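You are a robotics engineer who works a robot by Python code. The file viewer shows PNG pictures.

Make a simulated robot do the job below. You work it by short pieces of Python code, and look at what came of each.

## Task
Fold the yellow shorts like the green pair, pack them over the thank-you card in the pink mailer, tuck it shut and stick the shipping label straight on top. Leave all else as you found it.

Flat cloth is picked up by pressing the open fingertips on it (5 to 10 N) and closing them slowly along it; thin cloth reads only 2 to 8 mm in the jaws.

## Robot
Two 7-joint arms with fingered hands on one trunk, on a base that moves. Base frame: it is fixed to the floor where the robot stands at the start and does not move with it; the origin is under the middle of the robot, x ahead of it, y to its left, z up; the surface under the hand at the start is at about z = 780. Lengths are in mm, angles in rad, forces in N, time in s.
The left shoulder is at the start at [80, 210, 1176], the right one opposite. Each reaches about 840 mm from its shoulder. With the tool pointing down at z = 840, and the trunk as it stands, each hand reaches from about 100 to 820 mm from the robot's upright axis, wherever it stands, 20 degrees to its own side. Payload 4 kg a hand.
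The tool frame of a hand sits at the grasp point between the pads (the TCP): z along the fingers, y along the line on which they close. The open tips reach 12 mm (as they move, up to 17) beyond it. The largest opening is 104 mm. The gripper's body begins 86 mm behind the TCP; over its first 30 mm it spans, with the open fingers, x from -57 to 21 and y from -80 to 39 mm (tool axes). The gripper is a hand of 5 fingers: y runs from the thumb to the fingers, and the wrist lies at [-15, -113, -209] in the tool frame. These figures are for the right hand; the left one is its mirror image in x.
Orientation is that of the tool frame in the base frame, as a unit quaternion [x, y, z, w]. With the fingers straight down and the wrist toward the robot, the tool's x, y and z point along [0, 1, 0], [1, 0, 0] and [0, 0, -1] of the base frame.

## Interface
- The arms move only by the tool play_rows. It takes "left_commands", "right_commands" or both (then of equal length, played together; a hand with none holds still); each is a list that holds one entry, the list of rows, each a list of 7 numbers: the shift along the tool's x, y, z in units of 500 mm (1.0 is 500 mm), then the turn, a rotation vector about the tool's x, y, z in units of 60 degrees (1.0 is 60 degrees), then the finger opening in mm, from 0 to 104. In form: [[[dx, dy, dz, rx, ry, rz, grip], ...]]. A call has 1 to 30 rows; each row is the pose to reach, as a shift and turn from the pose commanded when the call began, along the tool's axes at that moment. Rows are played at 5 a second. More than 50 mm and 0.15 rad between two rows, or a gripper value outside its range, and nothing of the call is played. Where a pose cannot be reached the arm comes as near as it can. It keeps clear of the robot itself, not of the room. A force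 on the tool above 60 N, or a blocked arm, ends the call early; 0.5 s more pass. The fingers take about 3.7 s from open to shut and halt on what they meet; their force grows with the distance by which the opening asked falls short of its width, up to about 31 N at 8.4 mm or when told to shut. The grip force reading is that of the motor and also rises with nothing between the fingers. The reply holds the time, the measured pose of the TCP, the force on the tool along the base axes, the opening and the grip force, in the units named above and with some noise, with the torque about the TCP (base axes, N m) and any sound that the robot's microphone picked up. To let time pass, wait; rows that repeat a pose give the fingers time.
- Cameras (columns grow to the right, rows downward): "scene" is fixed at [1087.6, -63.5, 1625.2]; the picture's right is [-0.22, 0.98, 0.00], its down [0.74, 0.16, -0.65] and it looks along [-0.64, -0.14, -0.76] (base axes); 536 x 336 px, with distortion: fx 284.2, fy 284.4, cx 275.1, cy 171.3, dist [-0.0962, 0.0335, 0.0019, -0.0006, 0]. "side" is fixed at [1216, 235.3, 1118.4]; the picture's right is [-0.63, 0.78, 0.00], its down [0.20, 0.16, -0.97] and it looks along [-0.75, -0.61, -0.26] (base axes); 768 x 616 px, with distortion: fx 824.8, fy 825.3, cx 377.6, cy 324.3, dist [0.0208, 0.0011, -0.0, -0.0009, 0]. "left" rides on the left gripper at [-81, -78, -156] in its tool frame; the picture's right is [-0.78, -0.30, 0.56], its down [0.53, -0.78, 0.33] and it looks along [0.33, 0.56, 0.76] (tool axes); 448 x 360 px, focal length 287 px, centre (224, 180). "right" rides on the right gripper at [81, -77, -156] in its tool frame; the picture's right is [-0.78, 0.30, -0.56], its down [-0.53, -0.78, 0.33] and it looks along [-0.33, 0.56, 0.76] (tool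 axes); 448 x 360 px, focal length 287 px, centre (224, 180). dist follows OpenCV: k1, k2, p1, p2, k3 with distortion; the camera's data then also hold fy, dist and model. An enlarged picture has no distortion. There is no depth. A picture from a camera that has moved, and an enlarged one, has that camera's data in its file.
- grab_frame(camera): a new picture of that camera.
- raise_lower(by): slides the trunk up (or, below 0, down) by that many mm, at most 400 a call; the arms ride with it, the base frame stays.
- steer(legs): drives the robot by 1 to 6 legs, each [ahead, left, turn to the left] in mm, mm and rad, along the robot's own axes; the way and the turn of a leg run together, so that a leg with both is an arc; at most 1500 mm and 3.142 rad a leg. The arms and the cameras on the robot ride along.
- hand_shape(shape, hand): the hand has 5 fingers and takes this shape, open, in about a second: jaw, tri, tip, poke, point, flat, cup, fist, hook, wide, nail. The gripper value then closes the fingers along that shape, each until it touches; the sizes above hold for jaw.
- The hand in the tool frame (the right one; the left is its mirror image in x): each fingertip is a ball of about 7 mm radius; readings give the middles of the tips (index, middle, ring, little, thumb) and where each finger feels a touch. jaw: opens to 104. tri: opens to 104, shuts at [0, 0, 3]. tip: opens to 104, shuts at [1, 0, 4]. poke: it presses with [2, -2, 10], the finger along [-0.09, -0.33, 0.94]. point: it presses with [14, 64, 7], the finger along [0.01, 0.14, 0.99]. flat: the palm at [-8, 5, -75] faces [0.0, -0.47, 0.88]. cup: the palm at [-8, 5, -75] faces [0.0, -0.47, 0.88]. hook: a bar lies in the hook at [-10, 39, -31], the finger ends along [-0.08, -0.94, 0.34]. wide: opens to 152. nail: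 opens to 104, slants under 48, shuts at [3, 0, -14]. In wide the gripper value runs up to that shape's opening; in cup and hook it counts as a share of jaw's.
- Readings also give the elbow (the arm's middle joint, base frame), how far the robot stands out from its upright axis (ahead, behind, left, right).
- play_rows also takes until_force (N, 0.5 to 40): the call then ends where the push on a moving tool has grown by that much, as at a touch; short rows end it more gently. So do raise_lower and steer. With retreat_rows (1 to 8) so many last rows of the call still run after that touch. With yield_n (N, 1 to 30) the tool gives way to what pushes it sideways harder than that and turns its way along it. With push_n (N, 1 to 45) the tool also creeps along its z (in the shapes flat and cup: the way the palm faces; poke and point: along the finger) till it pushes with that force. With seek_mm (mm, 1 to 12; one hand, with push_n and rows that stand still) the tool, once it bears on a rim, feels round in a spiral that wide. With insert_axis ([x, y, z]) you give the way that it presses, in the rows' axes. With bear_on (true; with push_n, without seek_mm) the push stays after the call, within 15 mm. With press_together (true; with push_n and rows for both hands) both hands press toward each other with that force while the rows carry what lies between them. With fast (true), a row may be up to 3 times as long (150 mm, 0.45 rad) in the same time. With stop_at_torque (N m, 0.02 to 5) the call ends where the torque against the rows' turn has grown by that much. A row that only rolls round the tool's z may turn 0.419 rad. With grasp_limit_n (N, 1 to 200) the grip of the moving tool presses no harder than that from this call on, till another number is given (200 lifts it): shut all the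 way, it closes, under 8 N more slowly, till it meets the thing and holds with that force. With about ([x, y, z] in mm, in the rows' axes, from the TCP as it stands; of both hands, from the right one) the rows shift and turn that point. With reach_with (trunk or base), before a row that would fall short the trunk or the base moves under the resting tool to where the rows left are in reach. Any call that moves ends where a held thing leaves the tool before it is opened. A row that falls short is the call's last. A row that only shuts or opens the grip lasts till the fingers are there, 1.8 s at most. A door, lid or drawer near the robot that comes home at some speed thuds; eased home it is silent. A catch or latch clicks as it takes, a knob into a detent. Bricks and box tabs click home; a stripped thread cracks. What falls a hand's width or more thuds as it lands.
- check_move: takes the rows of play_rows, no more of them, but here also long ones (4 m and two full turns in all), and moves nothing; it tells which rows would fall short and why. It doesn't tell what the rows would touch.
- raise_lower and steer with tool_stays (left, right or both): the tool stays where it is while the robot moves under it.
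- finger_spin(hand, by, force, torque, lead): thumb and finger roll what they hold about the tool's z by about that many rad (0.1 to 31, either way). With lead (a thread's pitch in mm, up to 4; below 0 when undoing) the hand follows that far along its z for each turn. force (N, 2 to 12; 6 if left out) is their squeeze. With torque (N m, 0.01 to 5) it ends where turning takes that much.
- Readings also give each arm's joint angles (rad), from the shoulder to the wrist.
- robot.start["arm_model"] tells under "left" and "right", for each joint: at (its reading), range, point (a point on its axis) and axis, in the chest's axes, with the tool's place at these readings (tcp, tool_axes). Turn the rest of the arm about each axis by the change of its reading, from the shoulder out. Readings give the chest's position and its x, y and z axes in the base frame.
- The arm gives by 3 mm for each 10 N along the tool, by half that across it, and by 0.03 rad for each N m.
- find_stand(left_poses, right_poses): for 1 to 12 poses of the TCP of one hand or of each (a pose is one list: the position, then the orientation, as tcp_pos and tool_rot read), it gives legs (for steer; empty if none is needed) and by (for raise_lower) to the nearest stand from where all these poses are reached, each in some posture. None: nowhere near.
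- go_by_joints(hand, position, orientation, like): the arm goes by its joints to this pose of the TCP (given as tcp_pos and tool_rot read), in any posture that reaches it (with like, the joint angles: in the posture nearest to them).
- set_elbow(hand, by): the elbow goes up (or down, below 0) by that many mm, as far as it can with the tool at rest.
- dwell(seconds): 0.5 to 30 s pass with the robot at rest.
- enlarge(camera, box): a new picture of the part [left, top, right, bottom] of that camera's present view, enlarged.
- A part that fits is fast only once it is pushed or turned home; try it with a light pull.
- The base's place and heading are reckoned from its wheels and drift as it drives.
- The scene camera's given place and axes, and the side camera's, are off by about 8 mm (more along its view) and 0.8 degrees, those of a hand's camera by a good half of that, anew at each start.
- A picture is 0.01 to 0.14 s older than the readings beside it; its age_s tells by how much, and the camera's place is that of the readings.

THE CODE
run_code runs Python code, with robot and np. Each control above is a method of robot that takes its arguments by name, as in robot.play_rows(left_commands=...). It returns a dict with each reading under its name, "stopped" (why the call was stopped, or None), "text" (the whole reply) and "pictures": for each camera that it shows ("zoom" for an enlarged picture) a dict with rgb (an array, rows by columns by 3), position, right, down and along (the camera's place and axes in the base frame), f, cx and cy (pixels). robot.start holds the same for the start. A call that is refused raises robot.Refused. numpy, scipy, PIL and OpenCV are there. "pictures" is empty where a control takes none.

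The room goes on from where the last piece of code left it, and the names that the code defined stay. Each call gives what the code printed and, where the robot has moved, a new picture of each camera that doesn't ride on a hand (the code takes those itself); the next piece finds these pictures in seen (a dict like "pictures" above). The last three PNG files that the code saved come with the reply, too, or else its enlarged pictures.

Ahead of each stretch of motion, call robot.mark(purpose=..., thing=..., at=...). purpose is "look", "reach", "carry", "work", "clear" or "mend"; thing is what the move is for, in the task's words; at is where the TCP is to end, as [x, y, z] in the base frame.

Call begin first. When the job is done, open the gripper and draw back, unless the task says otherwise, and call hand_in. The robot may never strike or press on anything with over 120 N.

Request:
begin()

```text
The code runs in /workdir/runs/start0.
t: 0.0
left_tcp_pos: [474.7, 147.5, 965.8]
left_tool_rot: [0.707, 0.707, 0.0, -0.001]
left_contact_force: [0.0, 0.0, 0.0]
left_ft_torque: [0.0, 0.0, 0.0]
left_grip_width: 103.7
left_gripper_force: 0.0
left_shape: jaw
left_fingertips: [[-5.5, 57.8, 3.4], [11.0, 58.4, 4.6], [27.5, 59.5, 0.0], [43.2, 57.0, -18.5], [-0.1, -59.3, 2.4]]
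left_joint angles: [-0.976, 0.871, 1.021, 2.03, -0.646, -1.716, -0.483]
left_elbow: [191.0, 16.0, 975.0]
right_tcp_pos: [422.5, -176.8, 951.3]
right_tool_rot: [0.707, 0.708, -0.001, 0.001]
right_contact_force: [0.0, 0.0, 0.0]
right_ft_torque: [0.0, 0.0, 0.0]
right_grip_width: 103.7
right_gripper_force: 0.0
right_shape: jaw
right_fingertips: [[4.8, 58.4, 3.1], [-10.6, 59.2, 3.5], [-28.1, 59.2, -0.3], [-43.0, 56.8, -19.4], [0.6, -59.5, 1.9]]
right_joint angles: [0.986, 1.014, -1.349, 2.232, 0.648, -1.703, 0.908]
right_elbow: [203.0, -431.0, 1014.0]
trunk travel left (down, up): [-551.0, 289.0]
robot x, y, heading: [-0.4, -0.0, -0.0]
stands out: [550.0, 270.0, 300.0, 500.0]
chest position: [2.6, -1.1, 1176.1]
chest axes: [[1.0, 0.0, -0.0022], [0.0, 1.0, 0.001], [0.0022, -0.001, 1.0]]
at 0 s; pictures: scene, side
```

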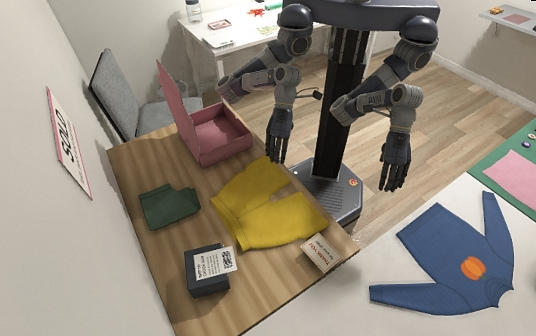

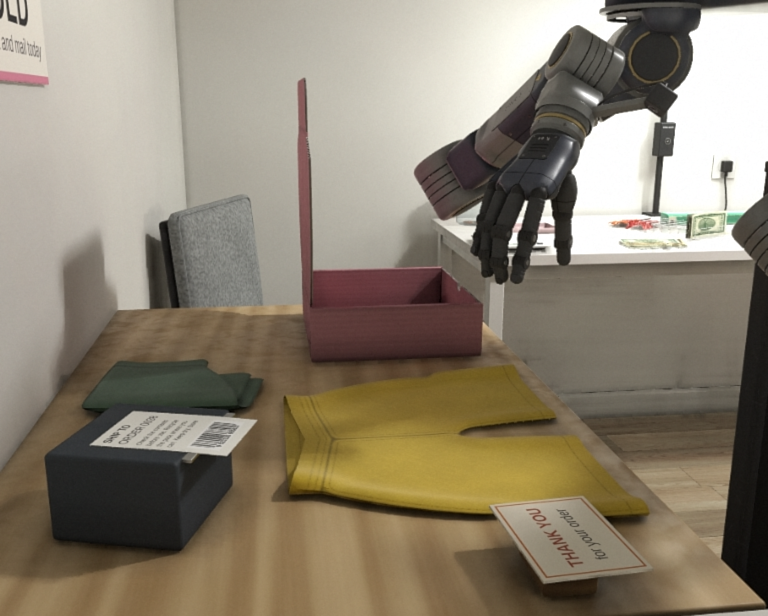

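```python
import numpy as np, cv2
from PIL import Image
print(robot.start.keys())
for k,v in robot.start['pictures'].items():
    print(k,{a:(b if a!='rgb' else b.shape) for a,b in v.items()})
print(robot.start['arm_model'])
r=robot.enlarge(camera='scene',box=[100,40,380,336])
print(r['text'])
print({a:(b if a!='rgb' else b.shape) for a,b in r['pictures']['zoom'].items()})
```

```text
dict_keys(['stopped', 'text', 't', 'left_tcp_pos', 'left_tool_rot', 'left_contact_force', 'left_ft_torque', 'left_grip_width', 'left_gripper_force', 'left_shape', 'left_fingertips', 'left_joint angles', 'left_elbow', 'right_tcp_pos', 'right_tool_rot', 'right_contact_force', 'right_ft_torque', 'right_grip_width', 'right_gripper_force', 'right_shape', 'right_fingertips', 'right_joint angles', 'right_elbow', 'trunk travel left (down, up)', 'robot x, y, heading', 'stands out', 'chest position', 'chest axes', 'pictures', 'arm_model'])
scene {'position': array([1087.6,  -63.5, 1625.2]), 'right': array([-0.2158,  0.9764,  0.    ]), 'down': array([ 0.7401,  0.1636, -0.6523]), 'along': array([-0.6369, -0.1408, -0.758 ]), 'f': 284.2, 'cx': 275.1, 'cy': 171.3, 'fy': 284.4, 'dist': array([-0.0962,  0.0335,  0.0019, -0.0006,  0.    ]), 'model': 'radial', 'age_s': 0.04, 'rgb': (336, 536, 3)}
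right {'position': array([ 344.1,  -94.9, 1107.9]), 'right': array([ 0.2969, -0.7751,  0.5577]), 'down': array([-0.7758, -0.5363, -0.3325]), 'along': array([ 0.5568, -0.3338, -0.7606]), 'f': 286.8, 'cx': 224.0, 'cy': 180.0, 'age_s': 0.054, 'rgb': (360, 448, 3)}
left {'position': array([ 397.4,   67.2, 1121.1]), 'right': array([-0.2964, -0.775 , -0.558 ]), 'down': array([-0.7774,  0.5351, -0.3305]), 'along': array([ 0.5548,  0.3359, -0.7611]), 'f': 286.8, 'cx': 224.0, 'cy': 180.0, 'age_s': 0.023, 'rgb': (360, 448, 3)}
side {'position': array([1216. ,  235.3, 1118.4]), 'right': array([-0.6295,  0.777 ,  0.    ]), 'down': array([ 0.2028,  0.1643, -0.9654]), 'along': array([-0.7501, -0.6077, -0.261 ]), 'f': 824.8, 'cx': 377.6, 'cy': 324.3, 'fy': 825.3, 'dist': array([ 0.0208,  0.0011, -0.    , -0.0009,  0.    ]), 'model': 'radial', 'age_s': 0.032, 'rgb': (616, 768, 3)}
{'left': {'at': [-0.97634, 0.87057, 1.02172, 2.02929, -0.64612, -1.71496, -0.48258], 'range': [[-1.8675, 1.8675], [-1.15192, 2.16421], [-2.56563, 2.56563], [0.03491, 2.56563], [-2.86234, 2.86234], [-2.00713, 2.00713], [-3.00197, 3.00197]], 'point': [[77.3, 211.2, 70.1], [77.4, 211.1, 0.1], [116.1, 154.1, -57.8], [188.4, 16.9, -200.8], [231.5, 70.6, -131.0], [356.3, 164.4, 0.4], [398.6, 164.3, -55.4]], 'axis': [[-0.0022, 0.001, 1.0], [-0.8285, -0.56, -0.0013], [-0.4297, 0.6342, 0.6428], [-0.1259, -0.747, 0.6528], [-0.6117, -0.4596, -0.6439], [0.3697, -0.8857, 0.281], [-0.6043, 0.0005, 0.7968]], 'slides': [False, False, False, False, False, False, False], 'tcp': [470.4, 149.2, -208.5], 'tool_axes': [[0.0001, 1.0, -0.0006], [1.0, -0.0001, 0.0031], [0.0031, -0.0006, -1.0]]}, 'right': {'at': [0.98594, 1.01369, -1.34914, 2.23158, 0.64752, -1.70379, 0.90827], 'range': [[-1.8675, 1.8675], [-1.15192, 2.16421], [-2.56563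, 2.56563], [0.03491, 2.56563], [-2.86234, 2.86234], [-2.00713, 2.00713], [-3.00197, 3.00197]], 'point': [[77.3, -208.8, 70.5], [77.4, -208.9, 0.5], [119.7, -272.6, -47.0], [200.8, -430.2, -161.4], [221.4, -349.2, -110.1], [303.9, -189.4, -13.8], [346.3, -189.5, -69.5]], 'axis': [[0.0022, -0.001, -1.0], [-0.8338, -0.5521, -0.0013], [0.4698, -0.7082, -0.527], [0.0996, -0.5506, 0.8288], [0.4041, 0.7835, 0.472], [0.628, -0.6129, 0.4797], [0.6057, -0.0022, -0.7957]], 'slides': [False, False, False, False, False, False, False], 'tcp': [418.3, -175.0, -222.5], 'tool_axes': [[-0.0009, 1.0, -0.0034], [1.0, 0.0009, 0.0048], [0.0048, -0.0034, -1.0]]}}
1.06 times; it has an f, cx and cy of its own
{'position': array([1087.6,  -63.5, 1625.2]), 'right': array([-0.2158,  0.9764,  0.    ]), 'down': array([ 0.7401,  0.1636, -0.6523]), 'along': array([-0.6369, -0.1408, -0.758 ]), 'f': 302.6, 'cx': 308.0, 'cy': 147.4, 'age_s': 0.04, 'rgb': (332, 536, 3)}
at 0 s; pictures: 002_zoom.png
```

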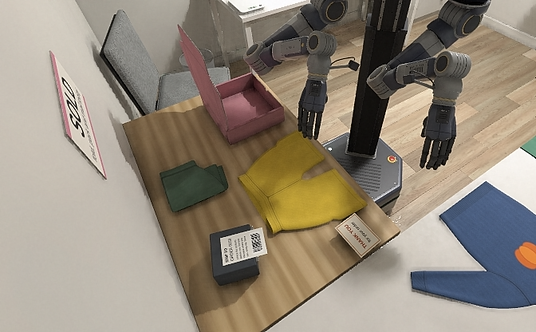

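```python
Z={}
def zoom(cam,box,name,scale=1.0):
    r=robot.enlarge(camera=cam,box=box)
    p=r['pictures']['zoom']; Z[name]=p
    im=Image.fromarray(p['rgb'])
    if scale!=1: im=im.resize((int(im.width*scale),int(im.height*scale)),Image.LANCZOS)
    im.save(name+'.png')
    print(name,r['text'],p['f'],p['cx'],p['cy'],p['rgb'].shape)
    return p
zoom('scene',[125,175,215,235],'g1',2)
zoom('scene',[195,145,345,260],'y1',2)
zoom('scene',[135,55,275,175],'b1',2)
```

```text
g1 5.38 times; it has an f, cx and cy of its own 1529.1 845.5 -19.7 (332, 536, 3)
y1 2.85 times; it has an f, cx and cy of its own 810.2 282.7 75.6 (332, 536, 3)
b1 2.66 times; it has an f, cx and cy of its own 756.9 461.7 322.0 (332, 536, 3)
at 0 s; pictures: g1.png, y1.png, b1.png
```

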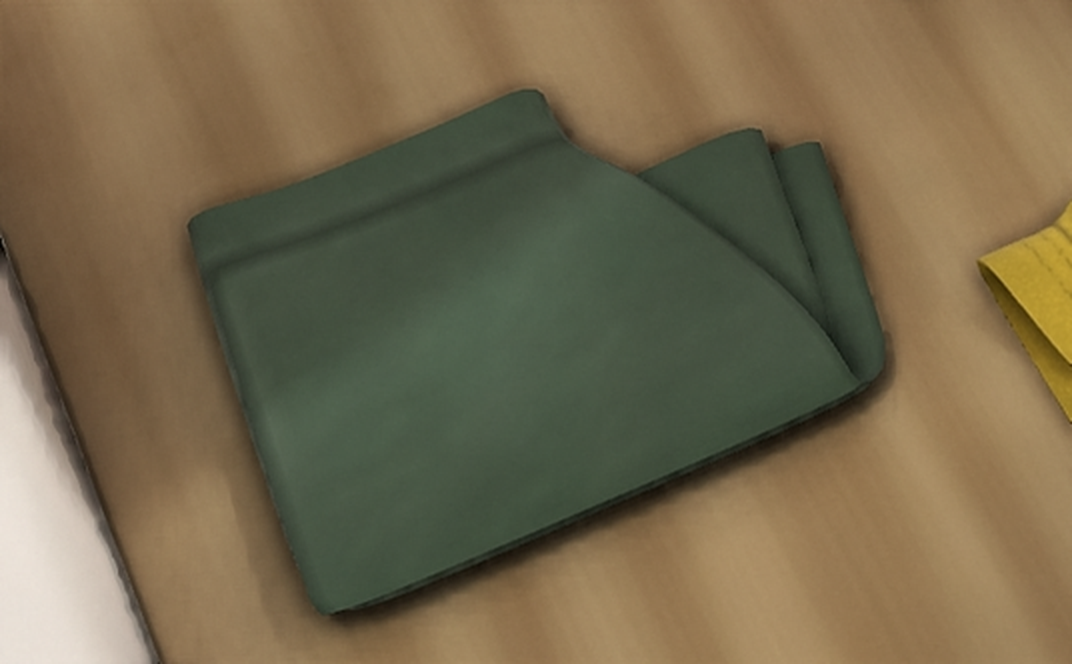

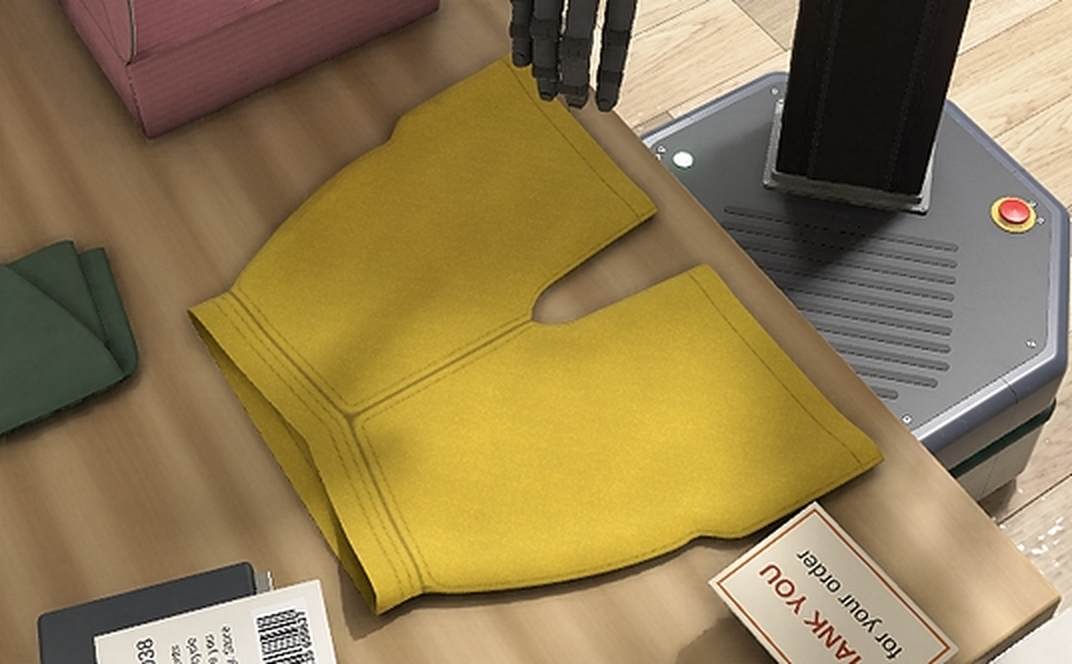

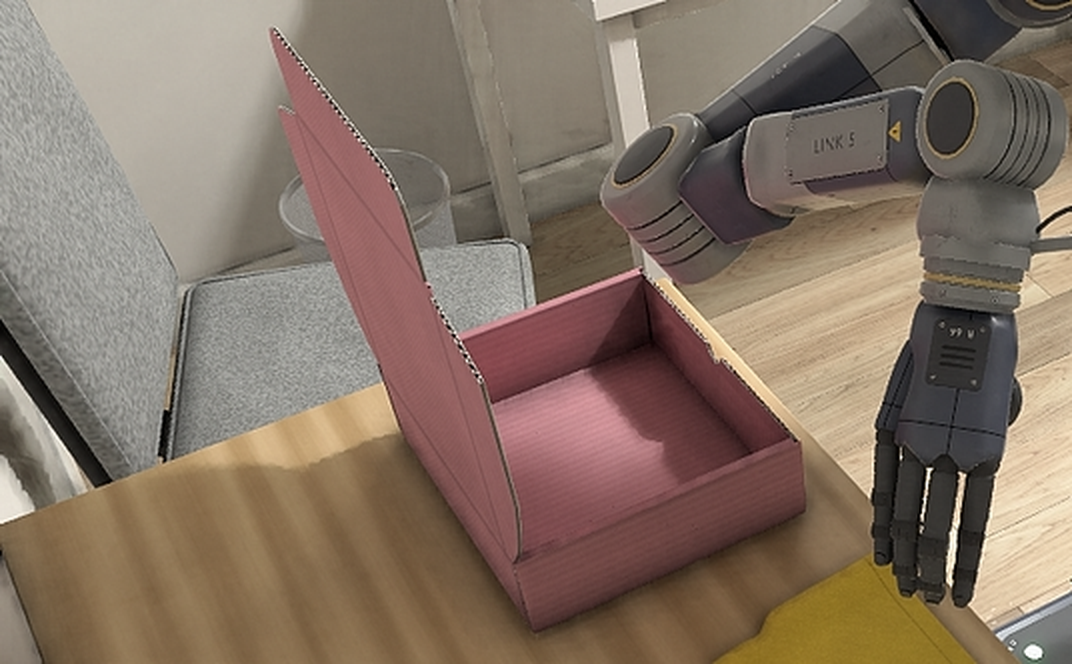

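```python
zoom('side',[70,330,280,430],'g2',1.5)
zoom('side',[230,60,560,380],'b2',1.5)
zoom('side',[30,380,290,570],'l2',1.5)
```

```text
g2 3.68 times; it has an f, cx and cy of its own 3033.0 1126.5 102.7 (614, 768, 3)
b2 1.92 times; it has an f, cx and cy of its own 1587.3 350.3 507.2 (614, 768, 3)
l2 2.97 times; it has an f, cx and cy of its own 2450.1 1027.3 -139.1 (614, 768, 3)
at 0 s; pictures: g2.png, b2.png, l2.png
```

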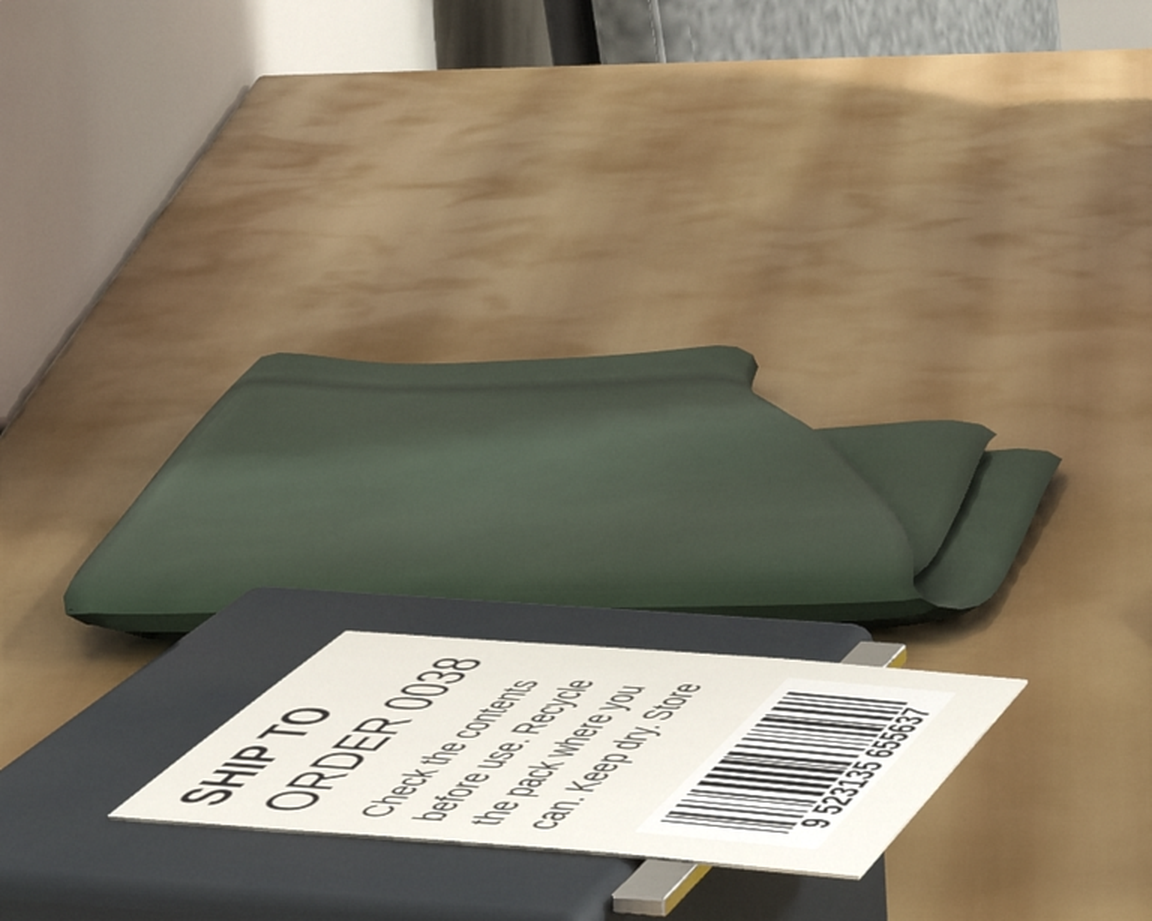

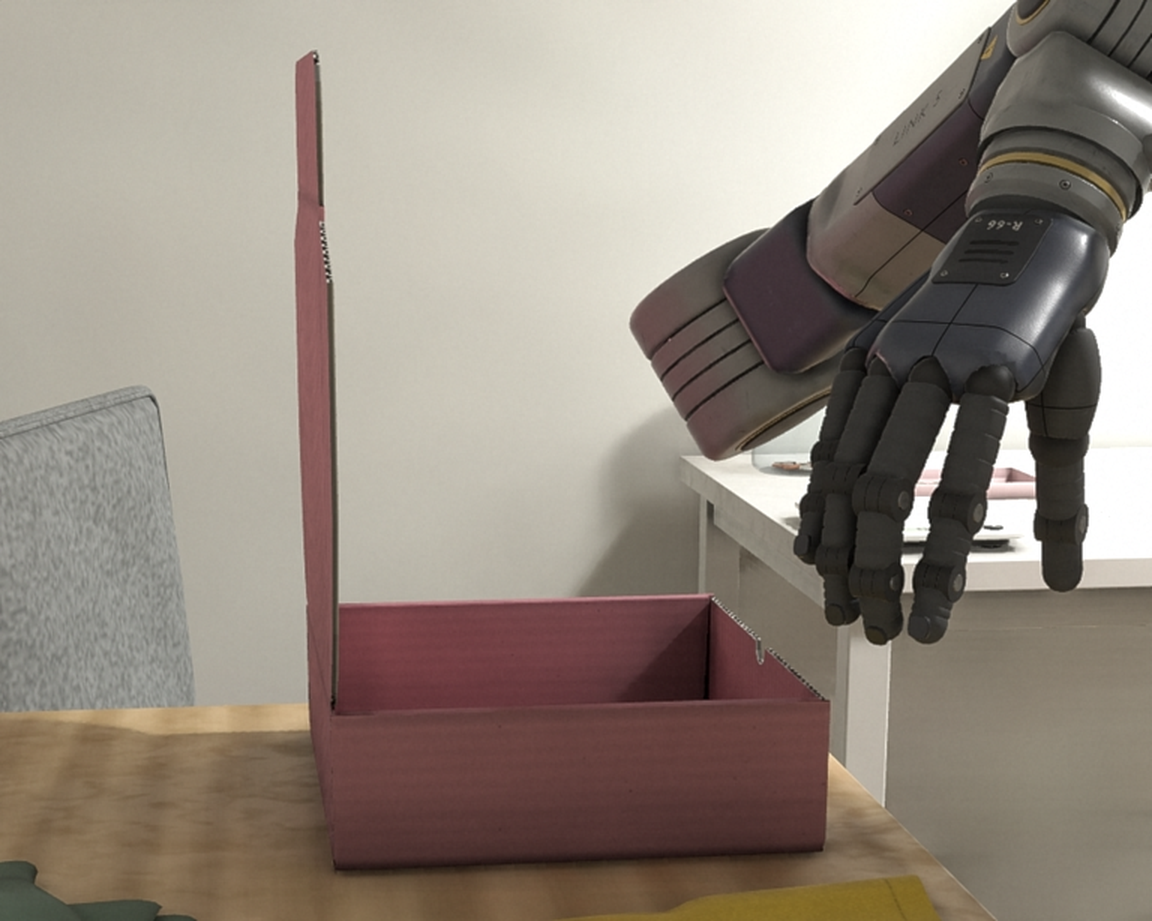

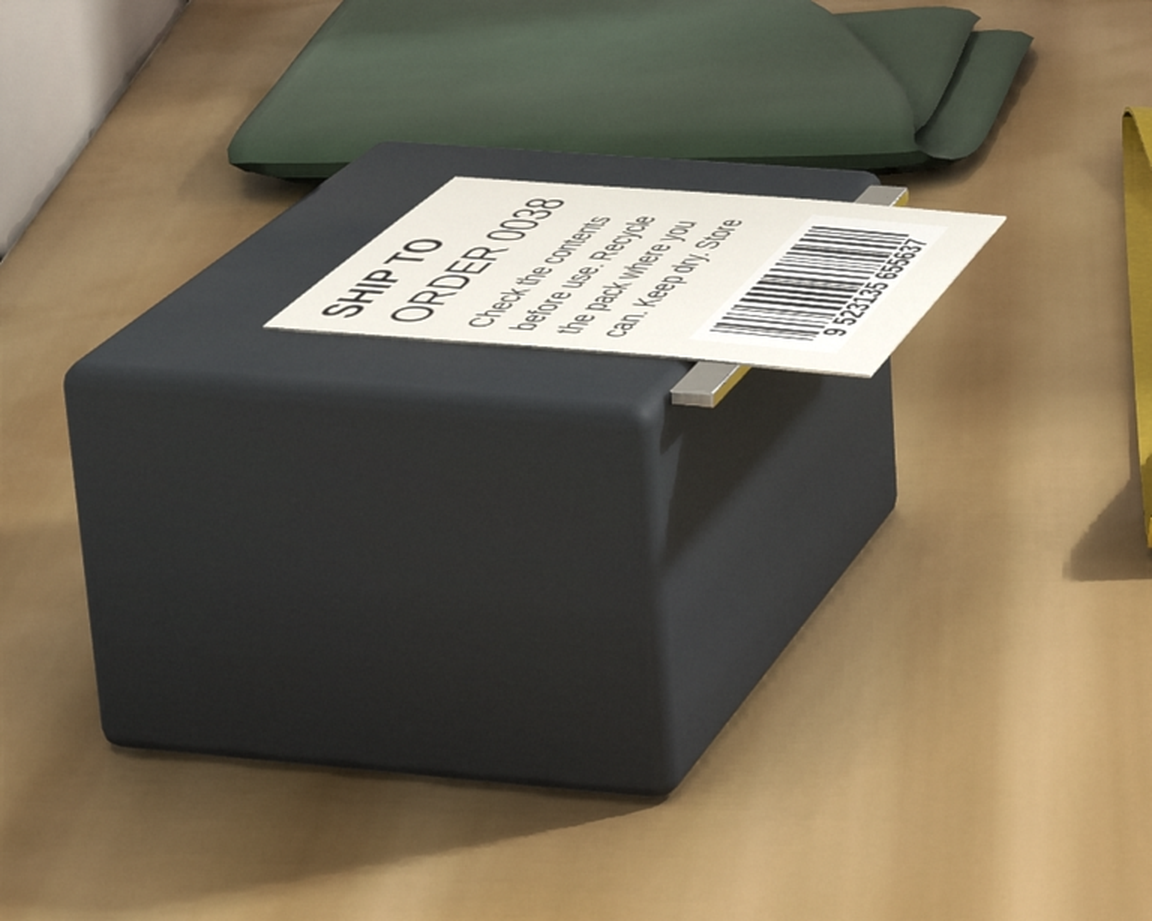

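```python
def grab(cam,name,scale=2):
    r=robot.grab_frame(camera=cam)
    p=r['pictures'][cam]; Z[name]=p
    im=Image.fromarray(p['rgb'])
    if scale!=1: im=im.resize((int(im.width*scale),int(im.height*scale)),Image.LANCZOS)
    im.save(name+'.png')
    return p
grab('left','L0');grab('right','R0')
zoom('side',[460,470,680,616],'c2',1.5)
```

```text
c2 3.50 times; it has an f, cx and cy of its own 2887.4 -288.1 -456.0 (614, 768, 3)
at 0 s; pictures: L0.png, R0.png, c2.png
```

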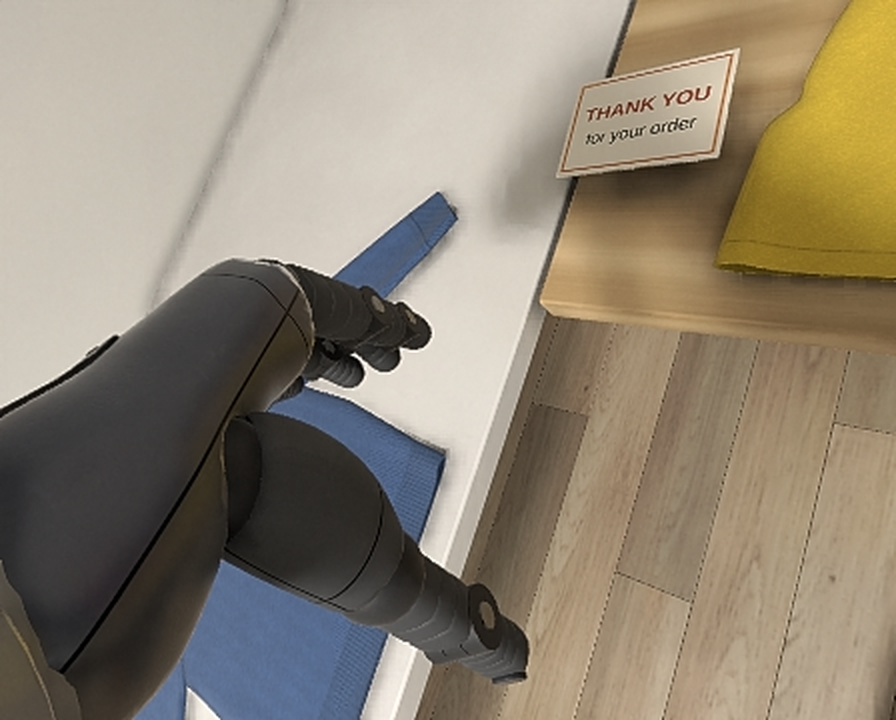

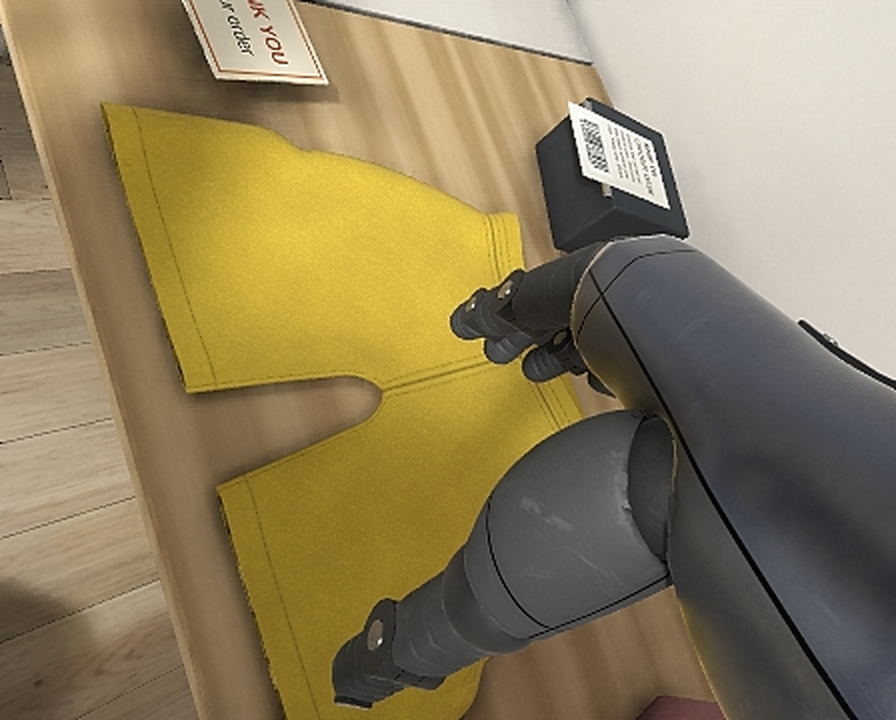

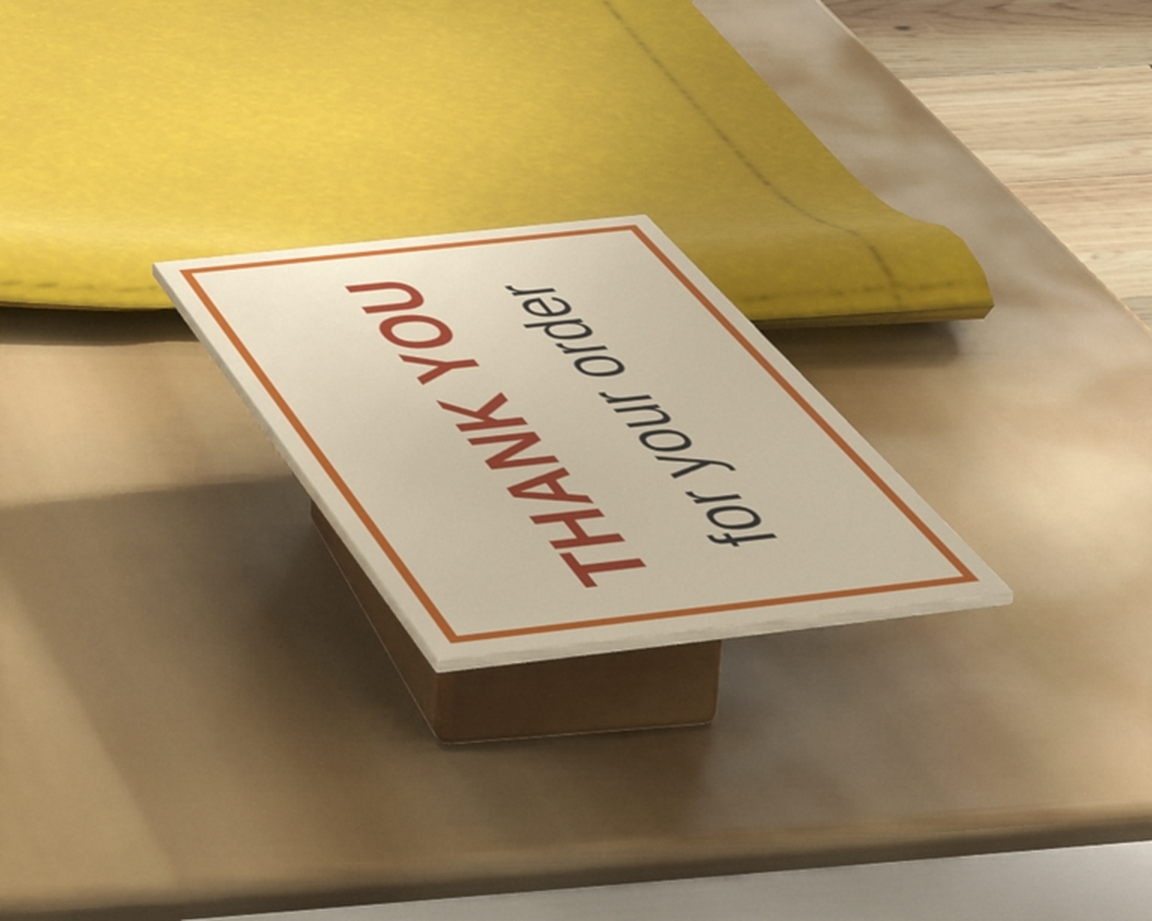

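```python
from scipy.spatial.transform import Rotation as Rot
from scipy.optimize import least_squares
np.set_printoptions(precision=1,suppress=True,linewidth=160)
def ray(p,u,v):
    f=p['f'];fy=p.get('fy',f)
    x=(u-p['cx'])/f;y=(v-p['cy'])/fy
    if 'dist' in p and p['dist'] is not None:
        K=np.array([[f,0,p['cx']],[0,fy,p['cy']],[0,0,1.]])
        x,y=cv2.undistortPoints(np.array([[[u,v]]],float),K,np.array(p['dist'],float))[0,0]
    d=np.array(p['right'])*x+np.array(p['down'])*y+np.array(p['along'])
    return np.array(p['position'],float),d/np.linalg.norm(d)
def proj(p,X):
    X=np.atleast_2d(np.array(X,float))-np.array(p['position'])
    c=np.stack([X@np.array(p['right']),X@np.array(p['down']),X@np.array(p['along'])],1)
    x=c[:,0]/c[:,2];y=c[:,1]/c[:,2]
    if 'dist' in p and p['dist'] is not None:
        k1,k2,p1,p2,k3=p['dist'];r2=x*x+y*y
        k=1+k1*r2+k2*r2**2+k3*r2**3
        x,y=x*k+2*p1*x*y+p2*(r2+2*x*x),y*k+p1*(r2+2*y*y)+2*p2*x*y
    return np.stack([p['f']*x+p['cx'],p.get('fy',p['f'])*y+p['cy']],1)
def onz(p,u,v,z):
    o,d=ray(p,u,v);return o+d*(z-o[2])/d[2]
def tri(*rs):
    A=np.zeros((3,3));b=np.zeros(3)
    for o,d in rs:
        M=np.eye(3)-np.outer(d,d);A+=M;b+=M@o
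    X=np.linalg.solve(A,b)
    return X,np.array([np.linalg.norm((np.eye(3)-np.outer(d,d))@(X-o)) for o,d in rs])
def ortho(p,z,x0,x1,y0,y1,s=1.5):
    # picture up = +x, picture left = +y
    xs=np.arange(x1,x0,-1/s);ys=np.arange(y1,y0,-1/s)
    XX,YY=np.meshgrid(xs,ys,indexing='ij')
    P=np.stack([XX.ravel(),YY.ravel(),np.full(XX.size,z)],1)
    uv=proj(p,P).astype(np.float32)
    return cv2.remap(p['rgb'],uv[:,0].reshape(XX.shape),uv[:,1].reshape(XX.shape),cv2.INTER_CUBIC)
o=ortho(Z[list(Z)[0]],780,0,10,0,10)
p=robot.enlarge(camera='scene',box=[100,100,380,336])['pictures']['zoom']
o=ortho(robot.start['pictures']['scene'],780,100,1100,-800,400,0.9)
Image.fromarray(o).save('o.png')
zoom('scene',[290,225,370,280],'c1',2)
zoom('scene',[175,235,250,305],'l1',2)
```

```text
c1 5.81 times; it has an f, cx and cy of its own 1650.8 -57.7 -312.8 (332, 536, 3)
l1 4.52 times; it has an f, cx and cy of its own 1284.2 557.4 -288.8 (332, 536, 3)
at 0 s; pictures: o.png, c1.png, l1.png
```

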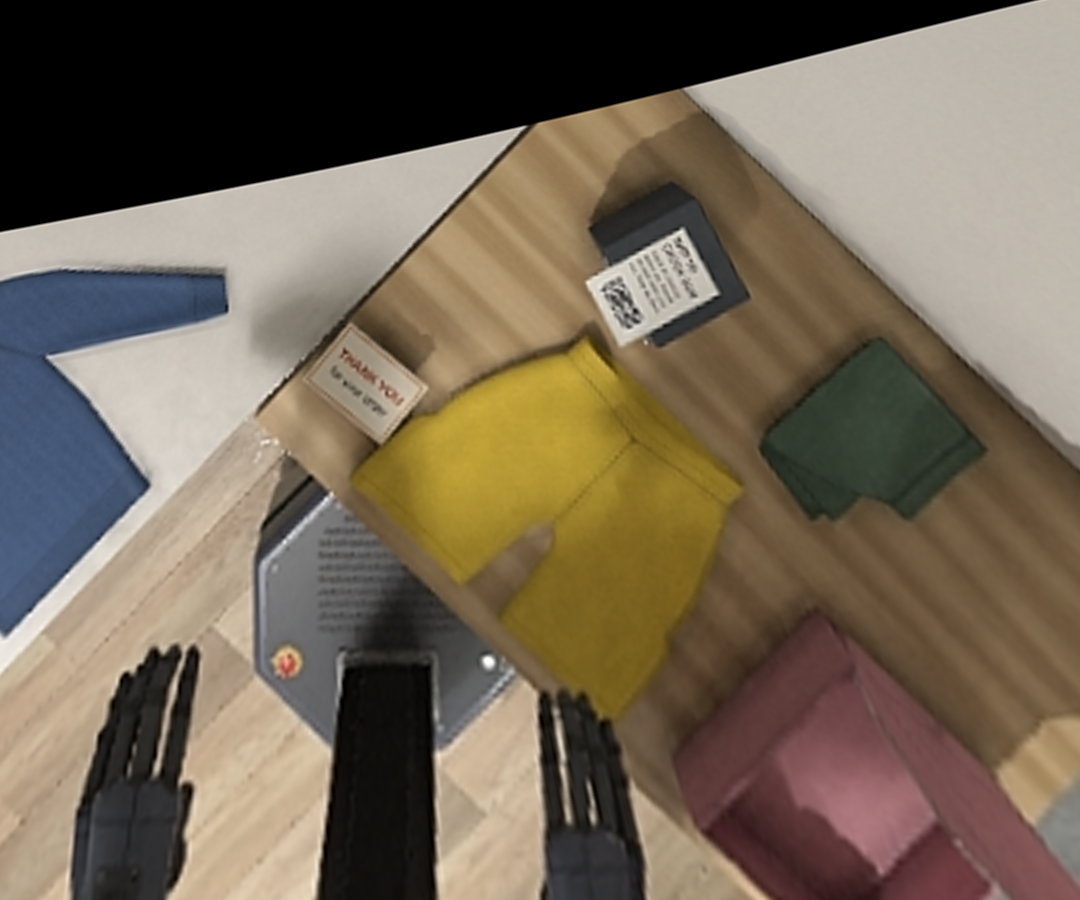

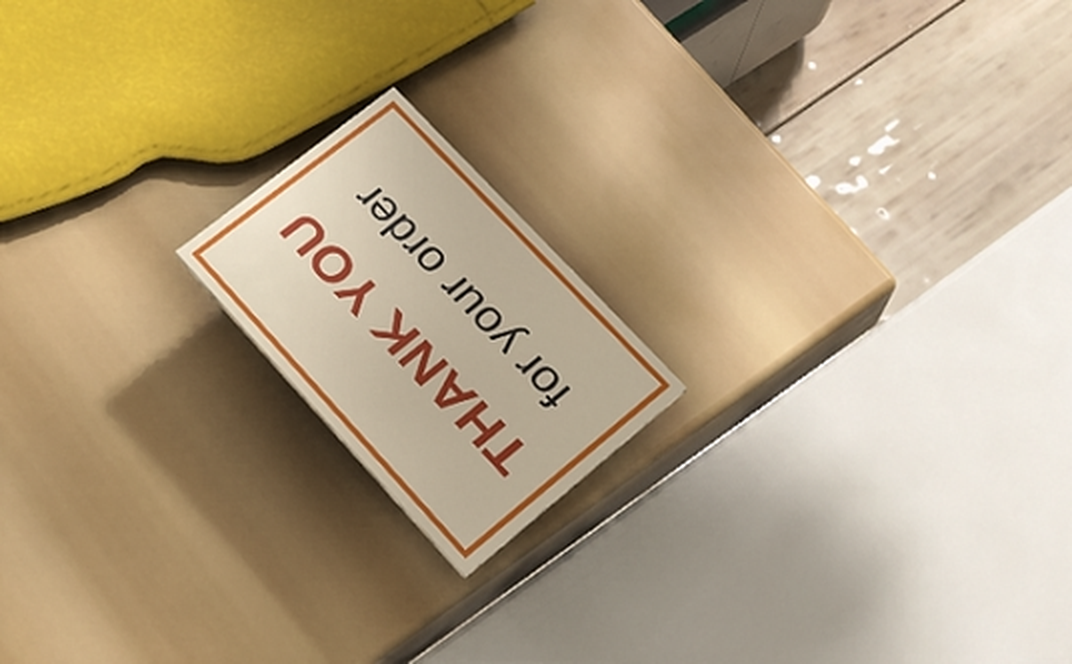

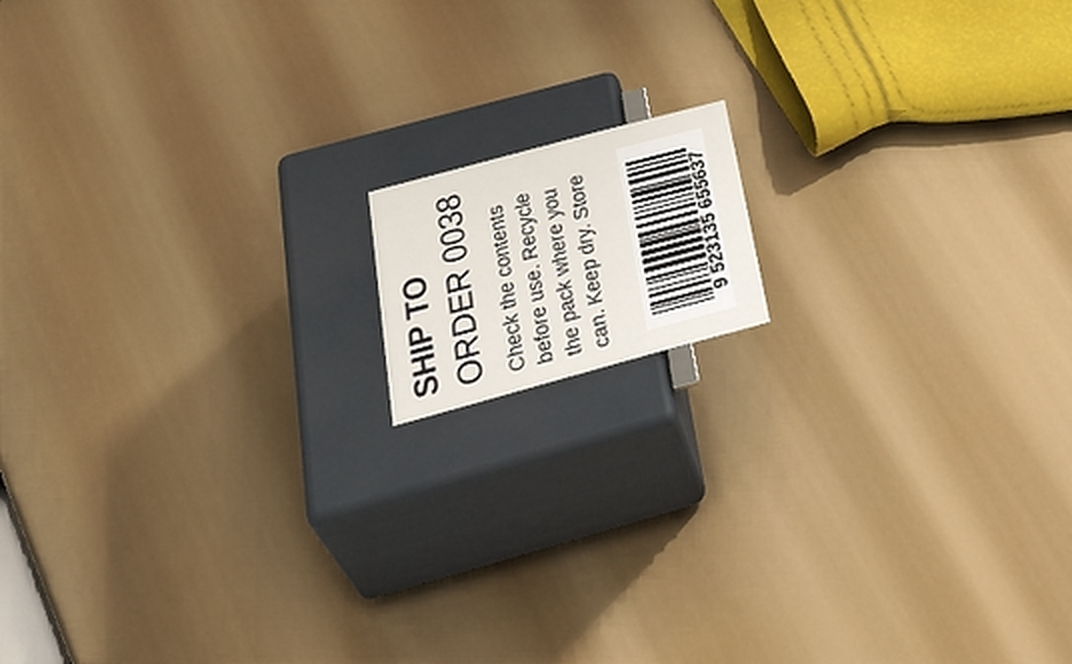

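```python
zoom('left',[260,10,400,170],'Lc',2)
zoom('right',[255,35,355,135],'Rl',2)
zoom('right',[30,0,280,260],'Ry',2)
```

```text
Lc 2.25 times; it has an f, cx and cy of its own 645.4 -14.5 382.5 (360, 448, 3)
Rl 3.60 times; it has an f, cx and cy of its own 1032.6 -67.6 522.0 (360, 448, 3)
Ry 1.38 times; it has an f, cx and cy of its own 397.1 310.2 249.2 (360, 448, 3)
at 0 s; pictures: Lc.png, Rl.png, Ry.png
```

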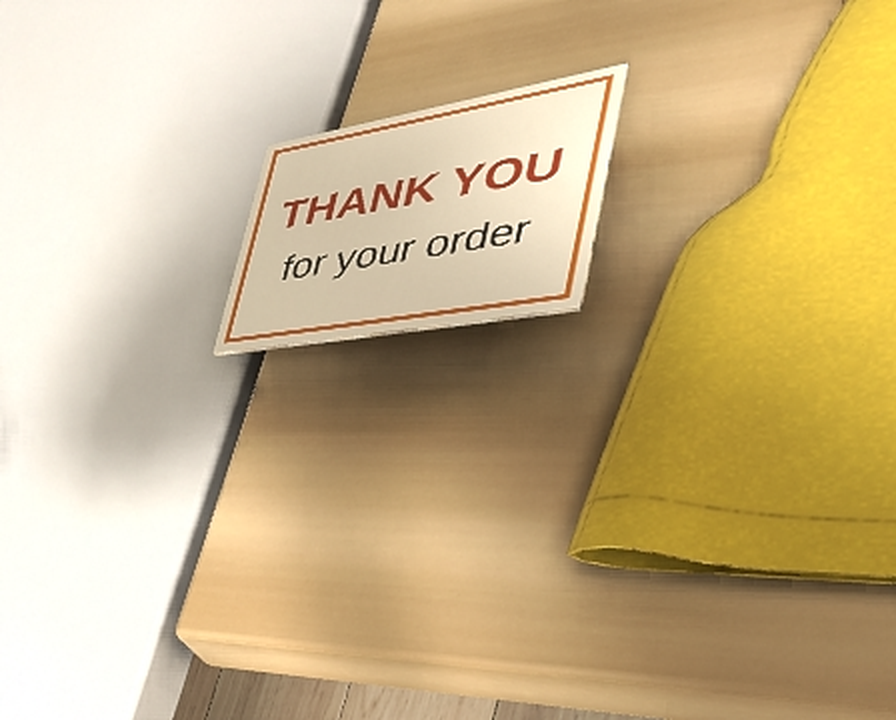

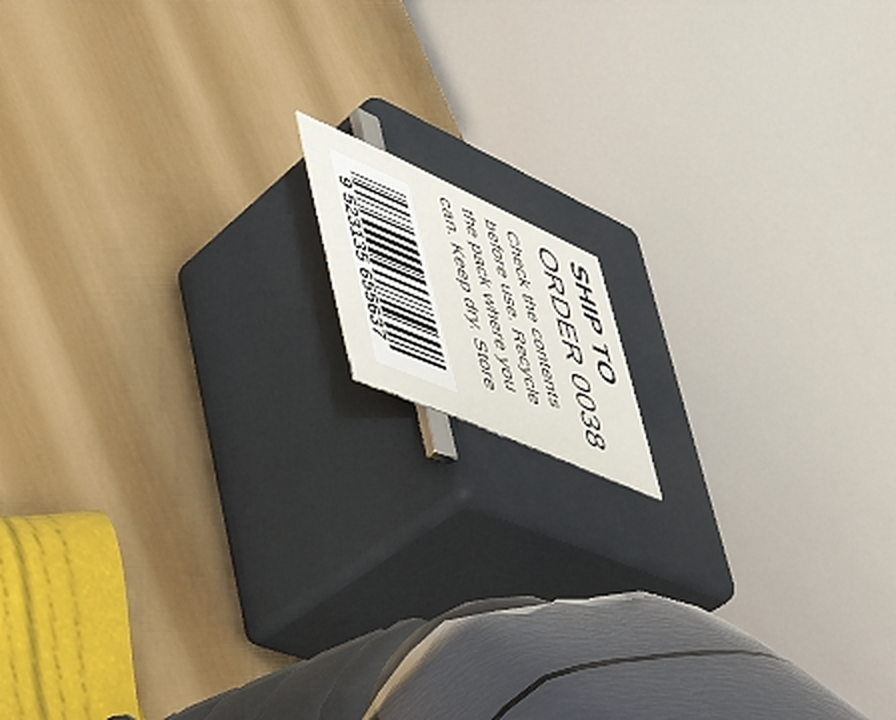

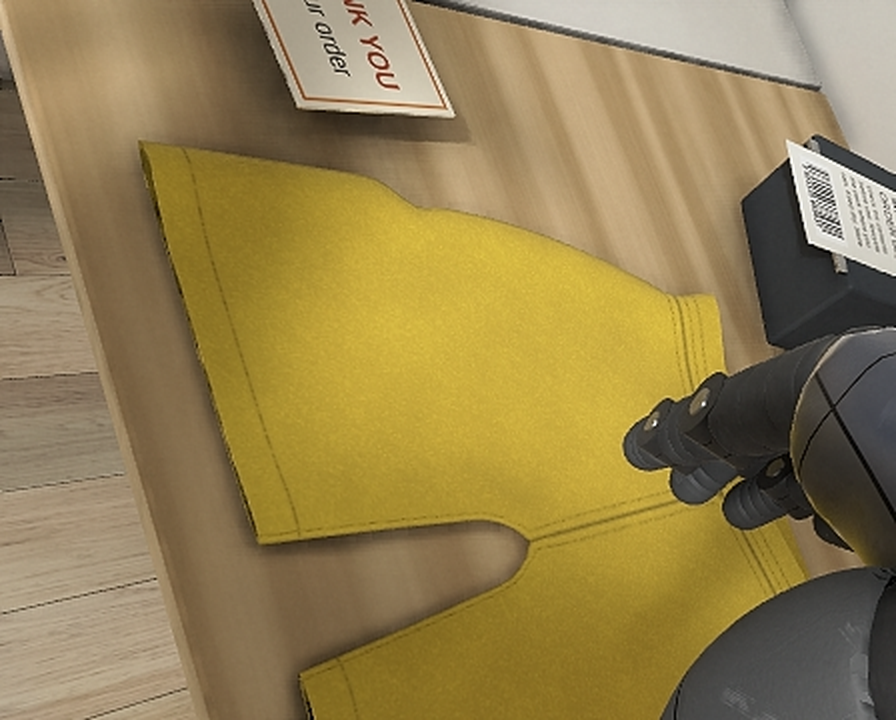

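```python
zoom('scene',[205,95,265,150],'b3',2)
zoom('scene',[145,55,215,125],'b4',2)
zoom('side',[400,250,510,370],'b5',1.5)
```

```text
b3 5.92 times; it has an f, cx and cy of its own 1682.3 507.9 457.8 (332, 536, 3)
b4 4.49 times; it has an f, cx and cy of its own 1274.9 705.6 540.8 (332, 536, 3)
b5 5.12 times; it has an f, cx and cy of its own 4225.7 -12.6 380.5 (614, 768, 3)
at 0 s; pictures: b3.png, b4.png, b5.png
```

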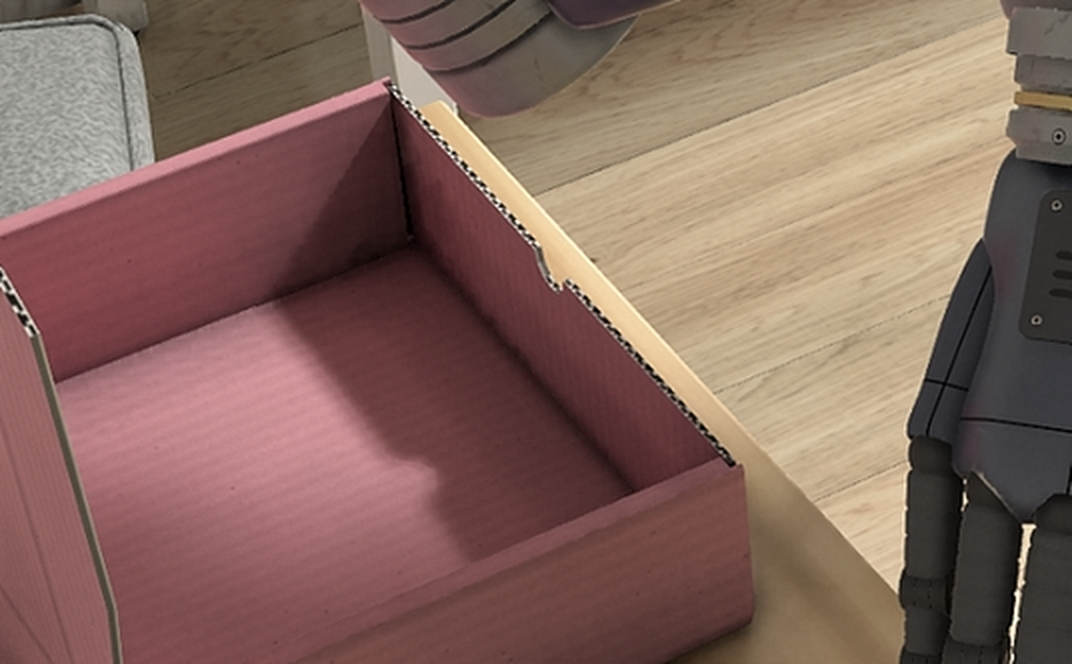

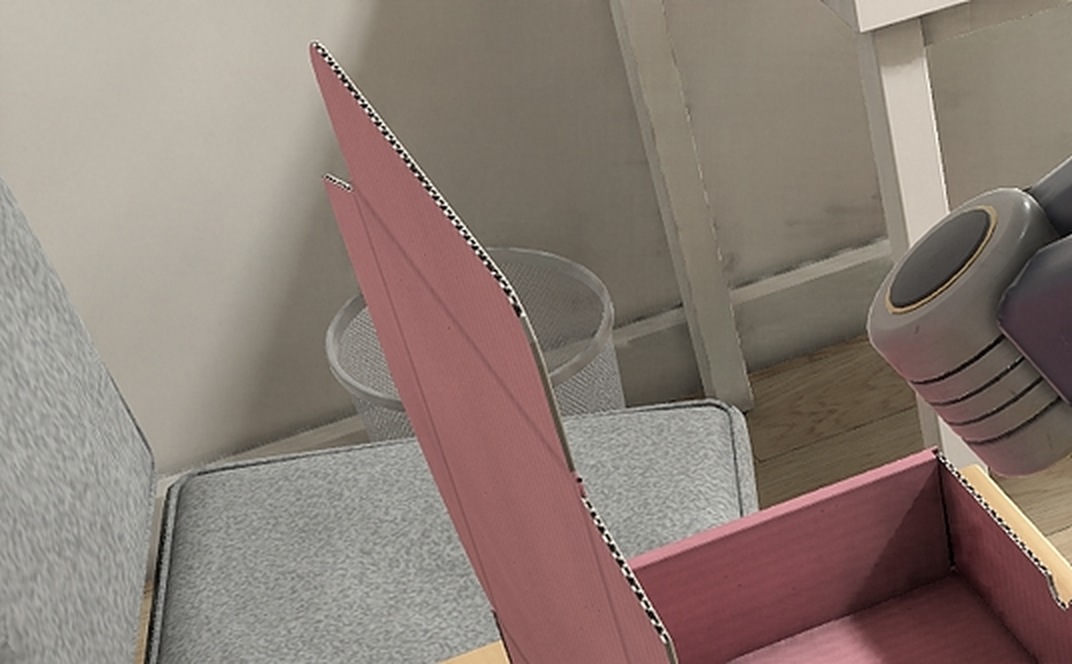

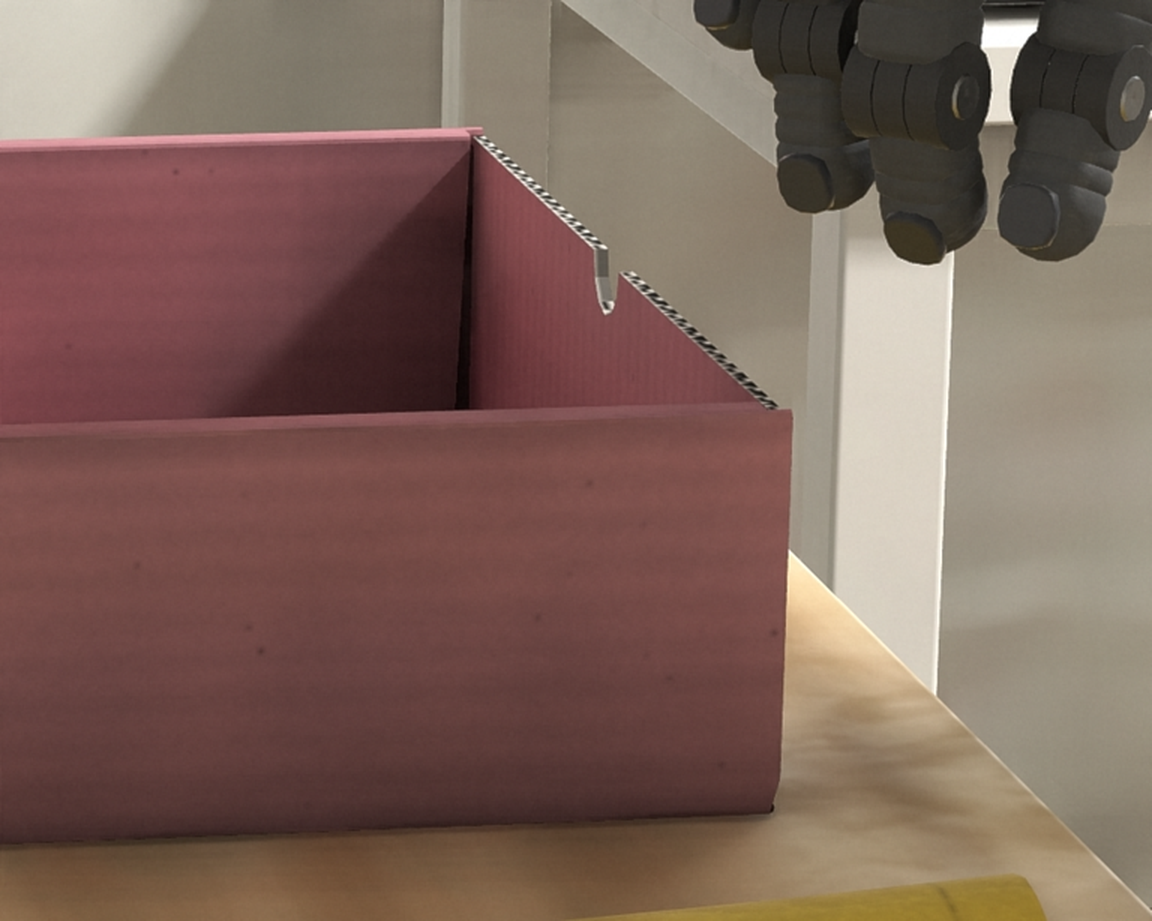

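```python
zoom('scene',[165,95,225,170],'b6',2)
zoom('side',[270,65,350,190],'b7',1.5)
zoom('side',[270,230,370,370],'b8',1.5)
```

```text
b6 4.33 times; it has an f, cx and cy of its own 1230.4 620.1 337.5 (332, 536, 3)
b7 4.93 times; it has an f, cx and cy of its own 4068.6 716.6 1275.7 (614, 768, 3)
b8 4.39 times; it has an f, cx and cy of its own 3622.7 636.7 413.8 (614, 768, 3)
at 0 s; pictures: b6.png, b7.png, b8.png
```

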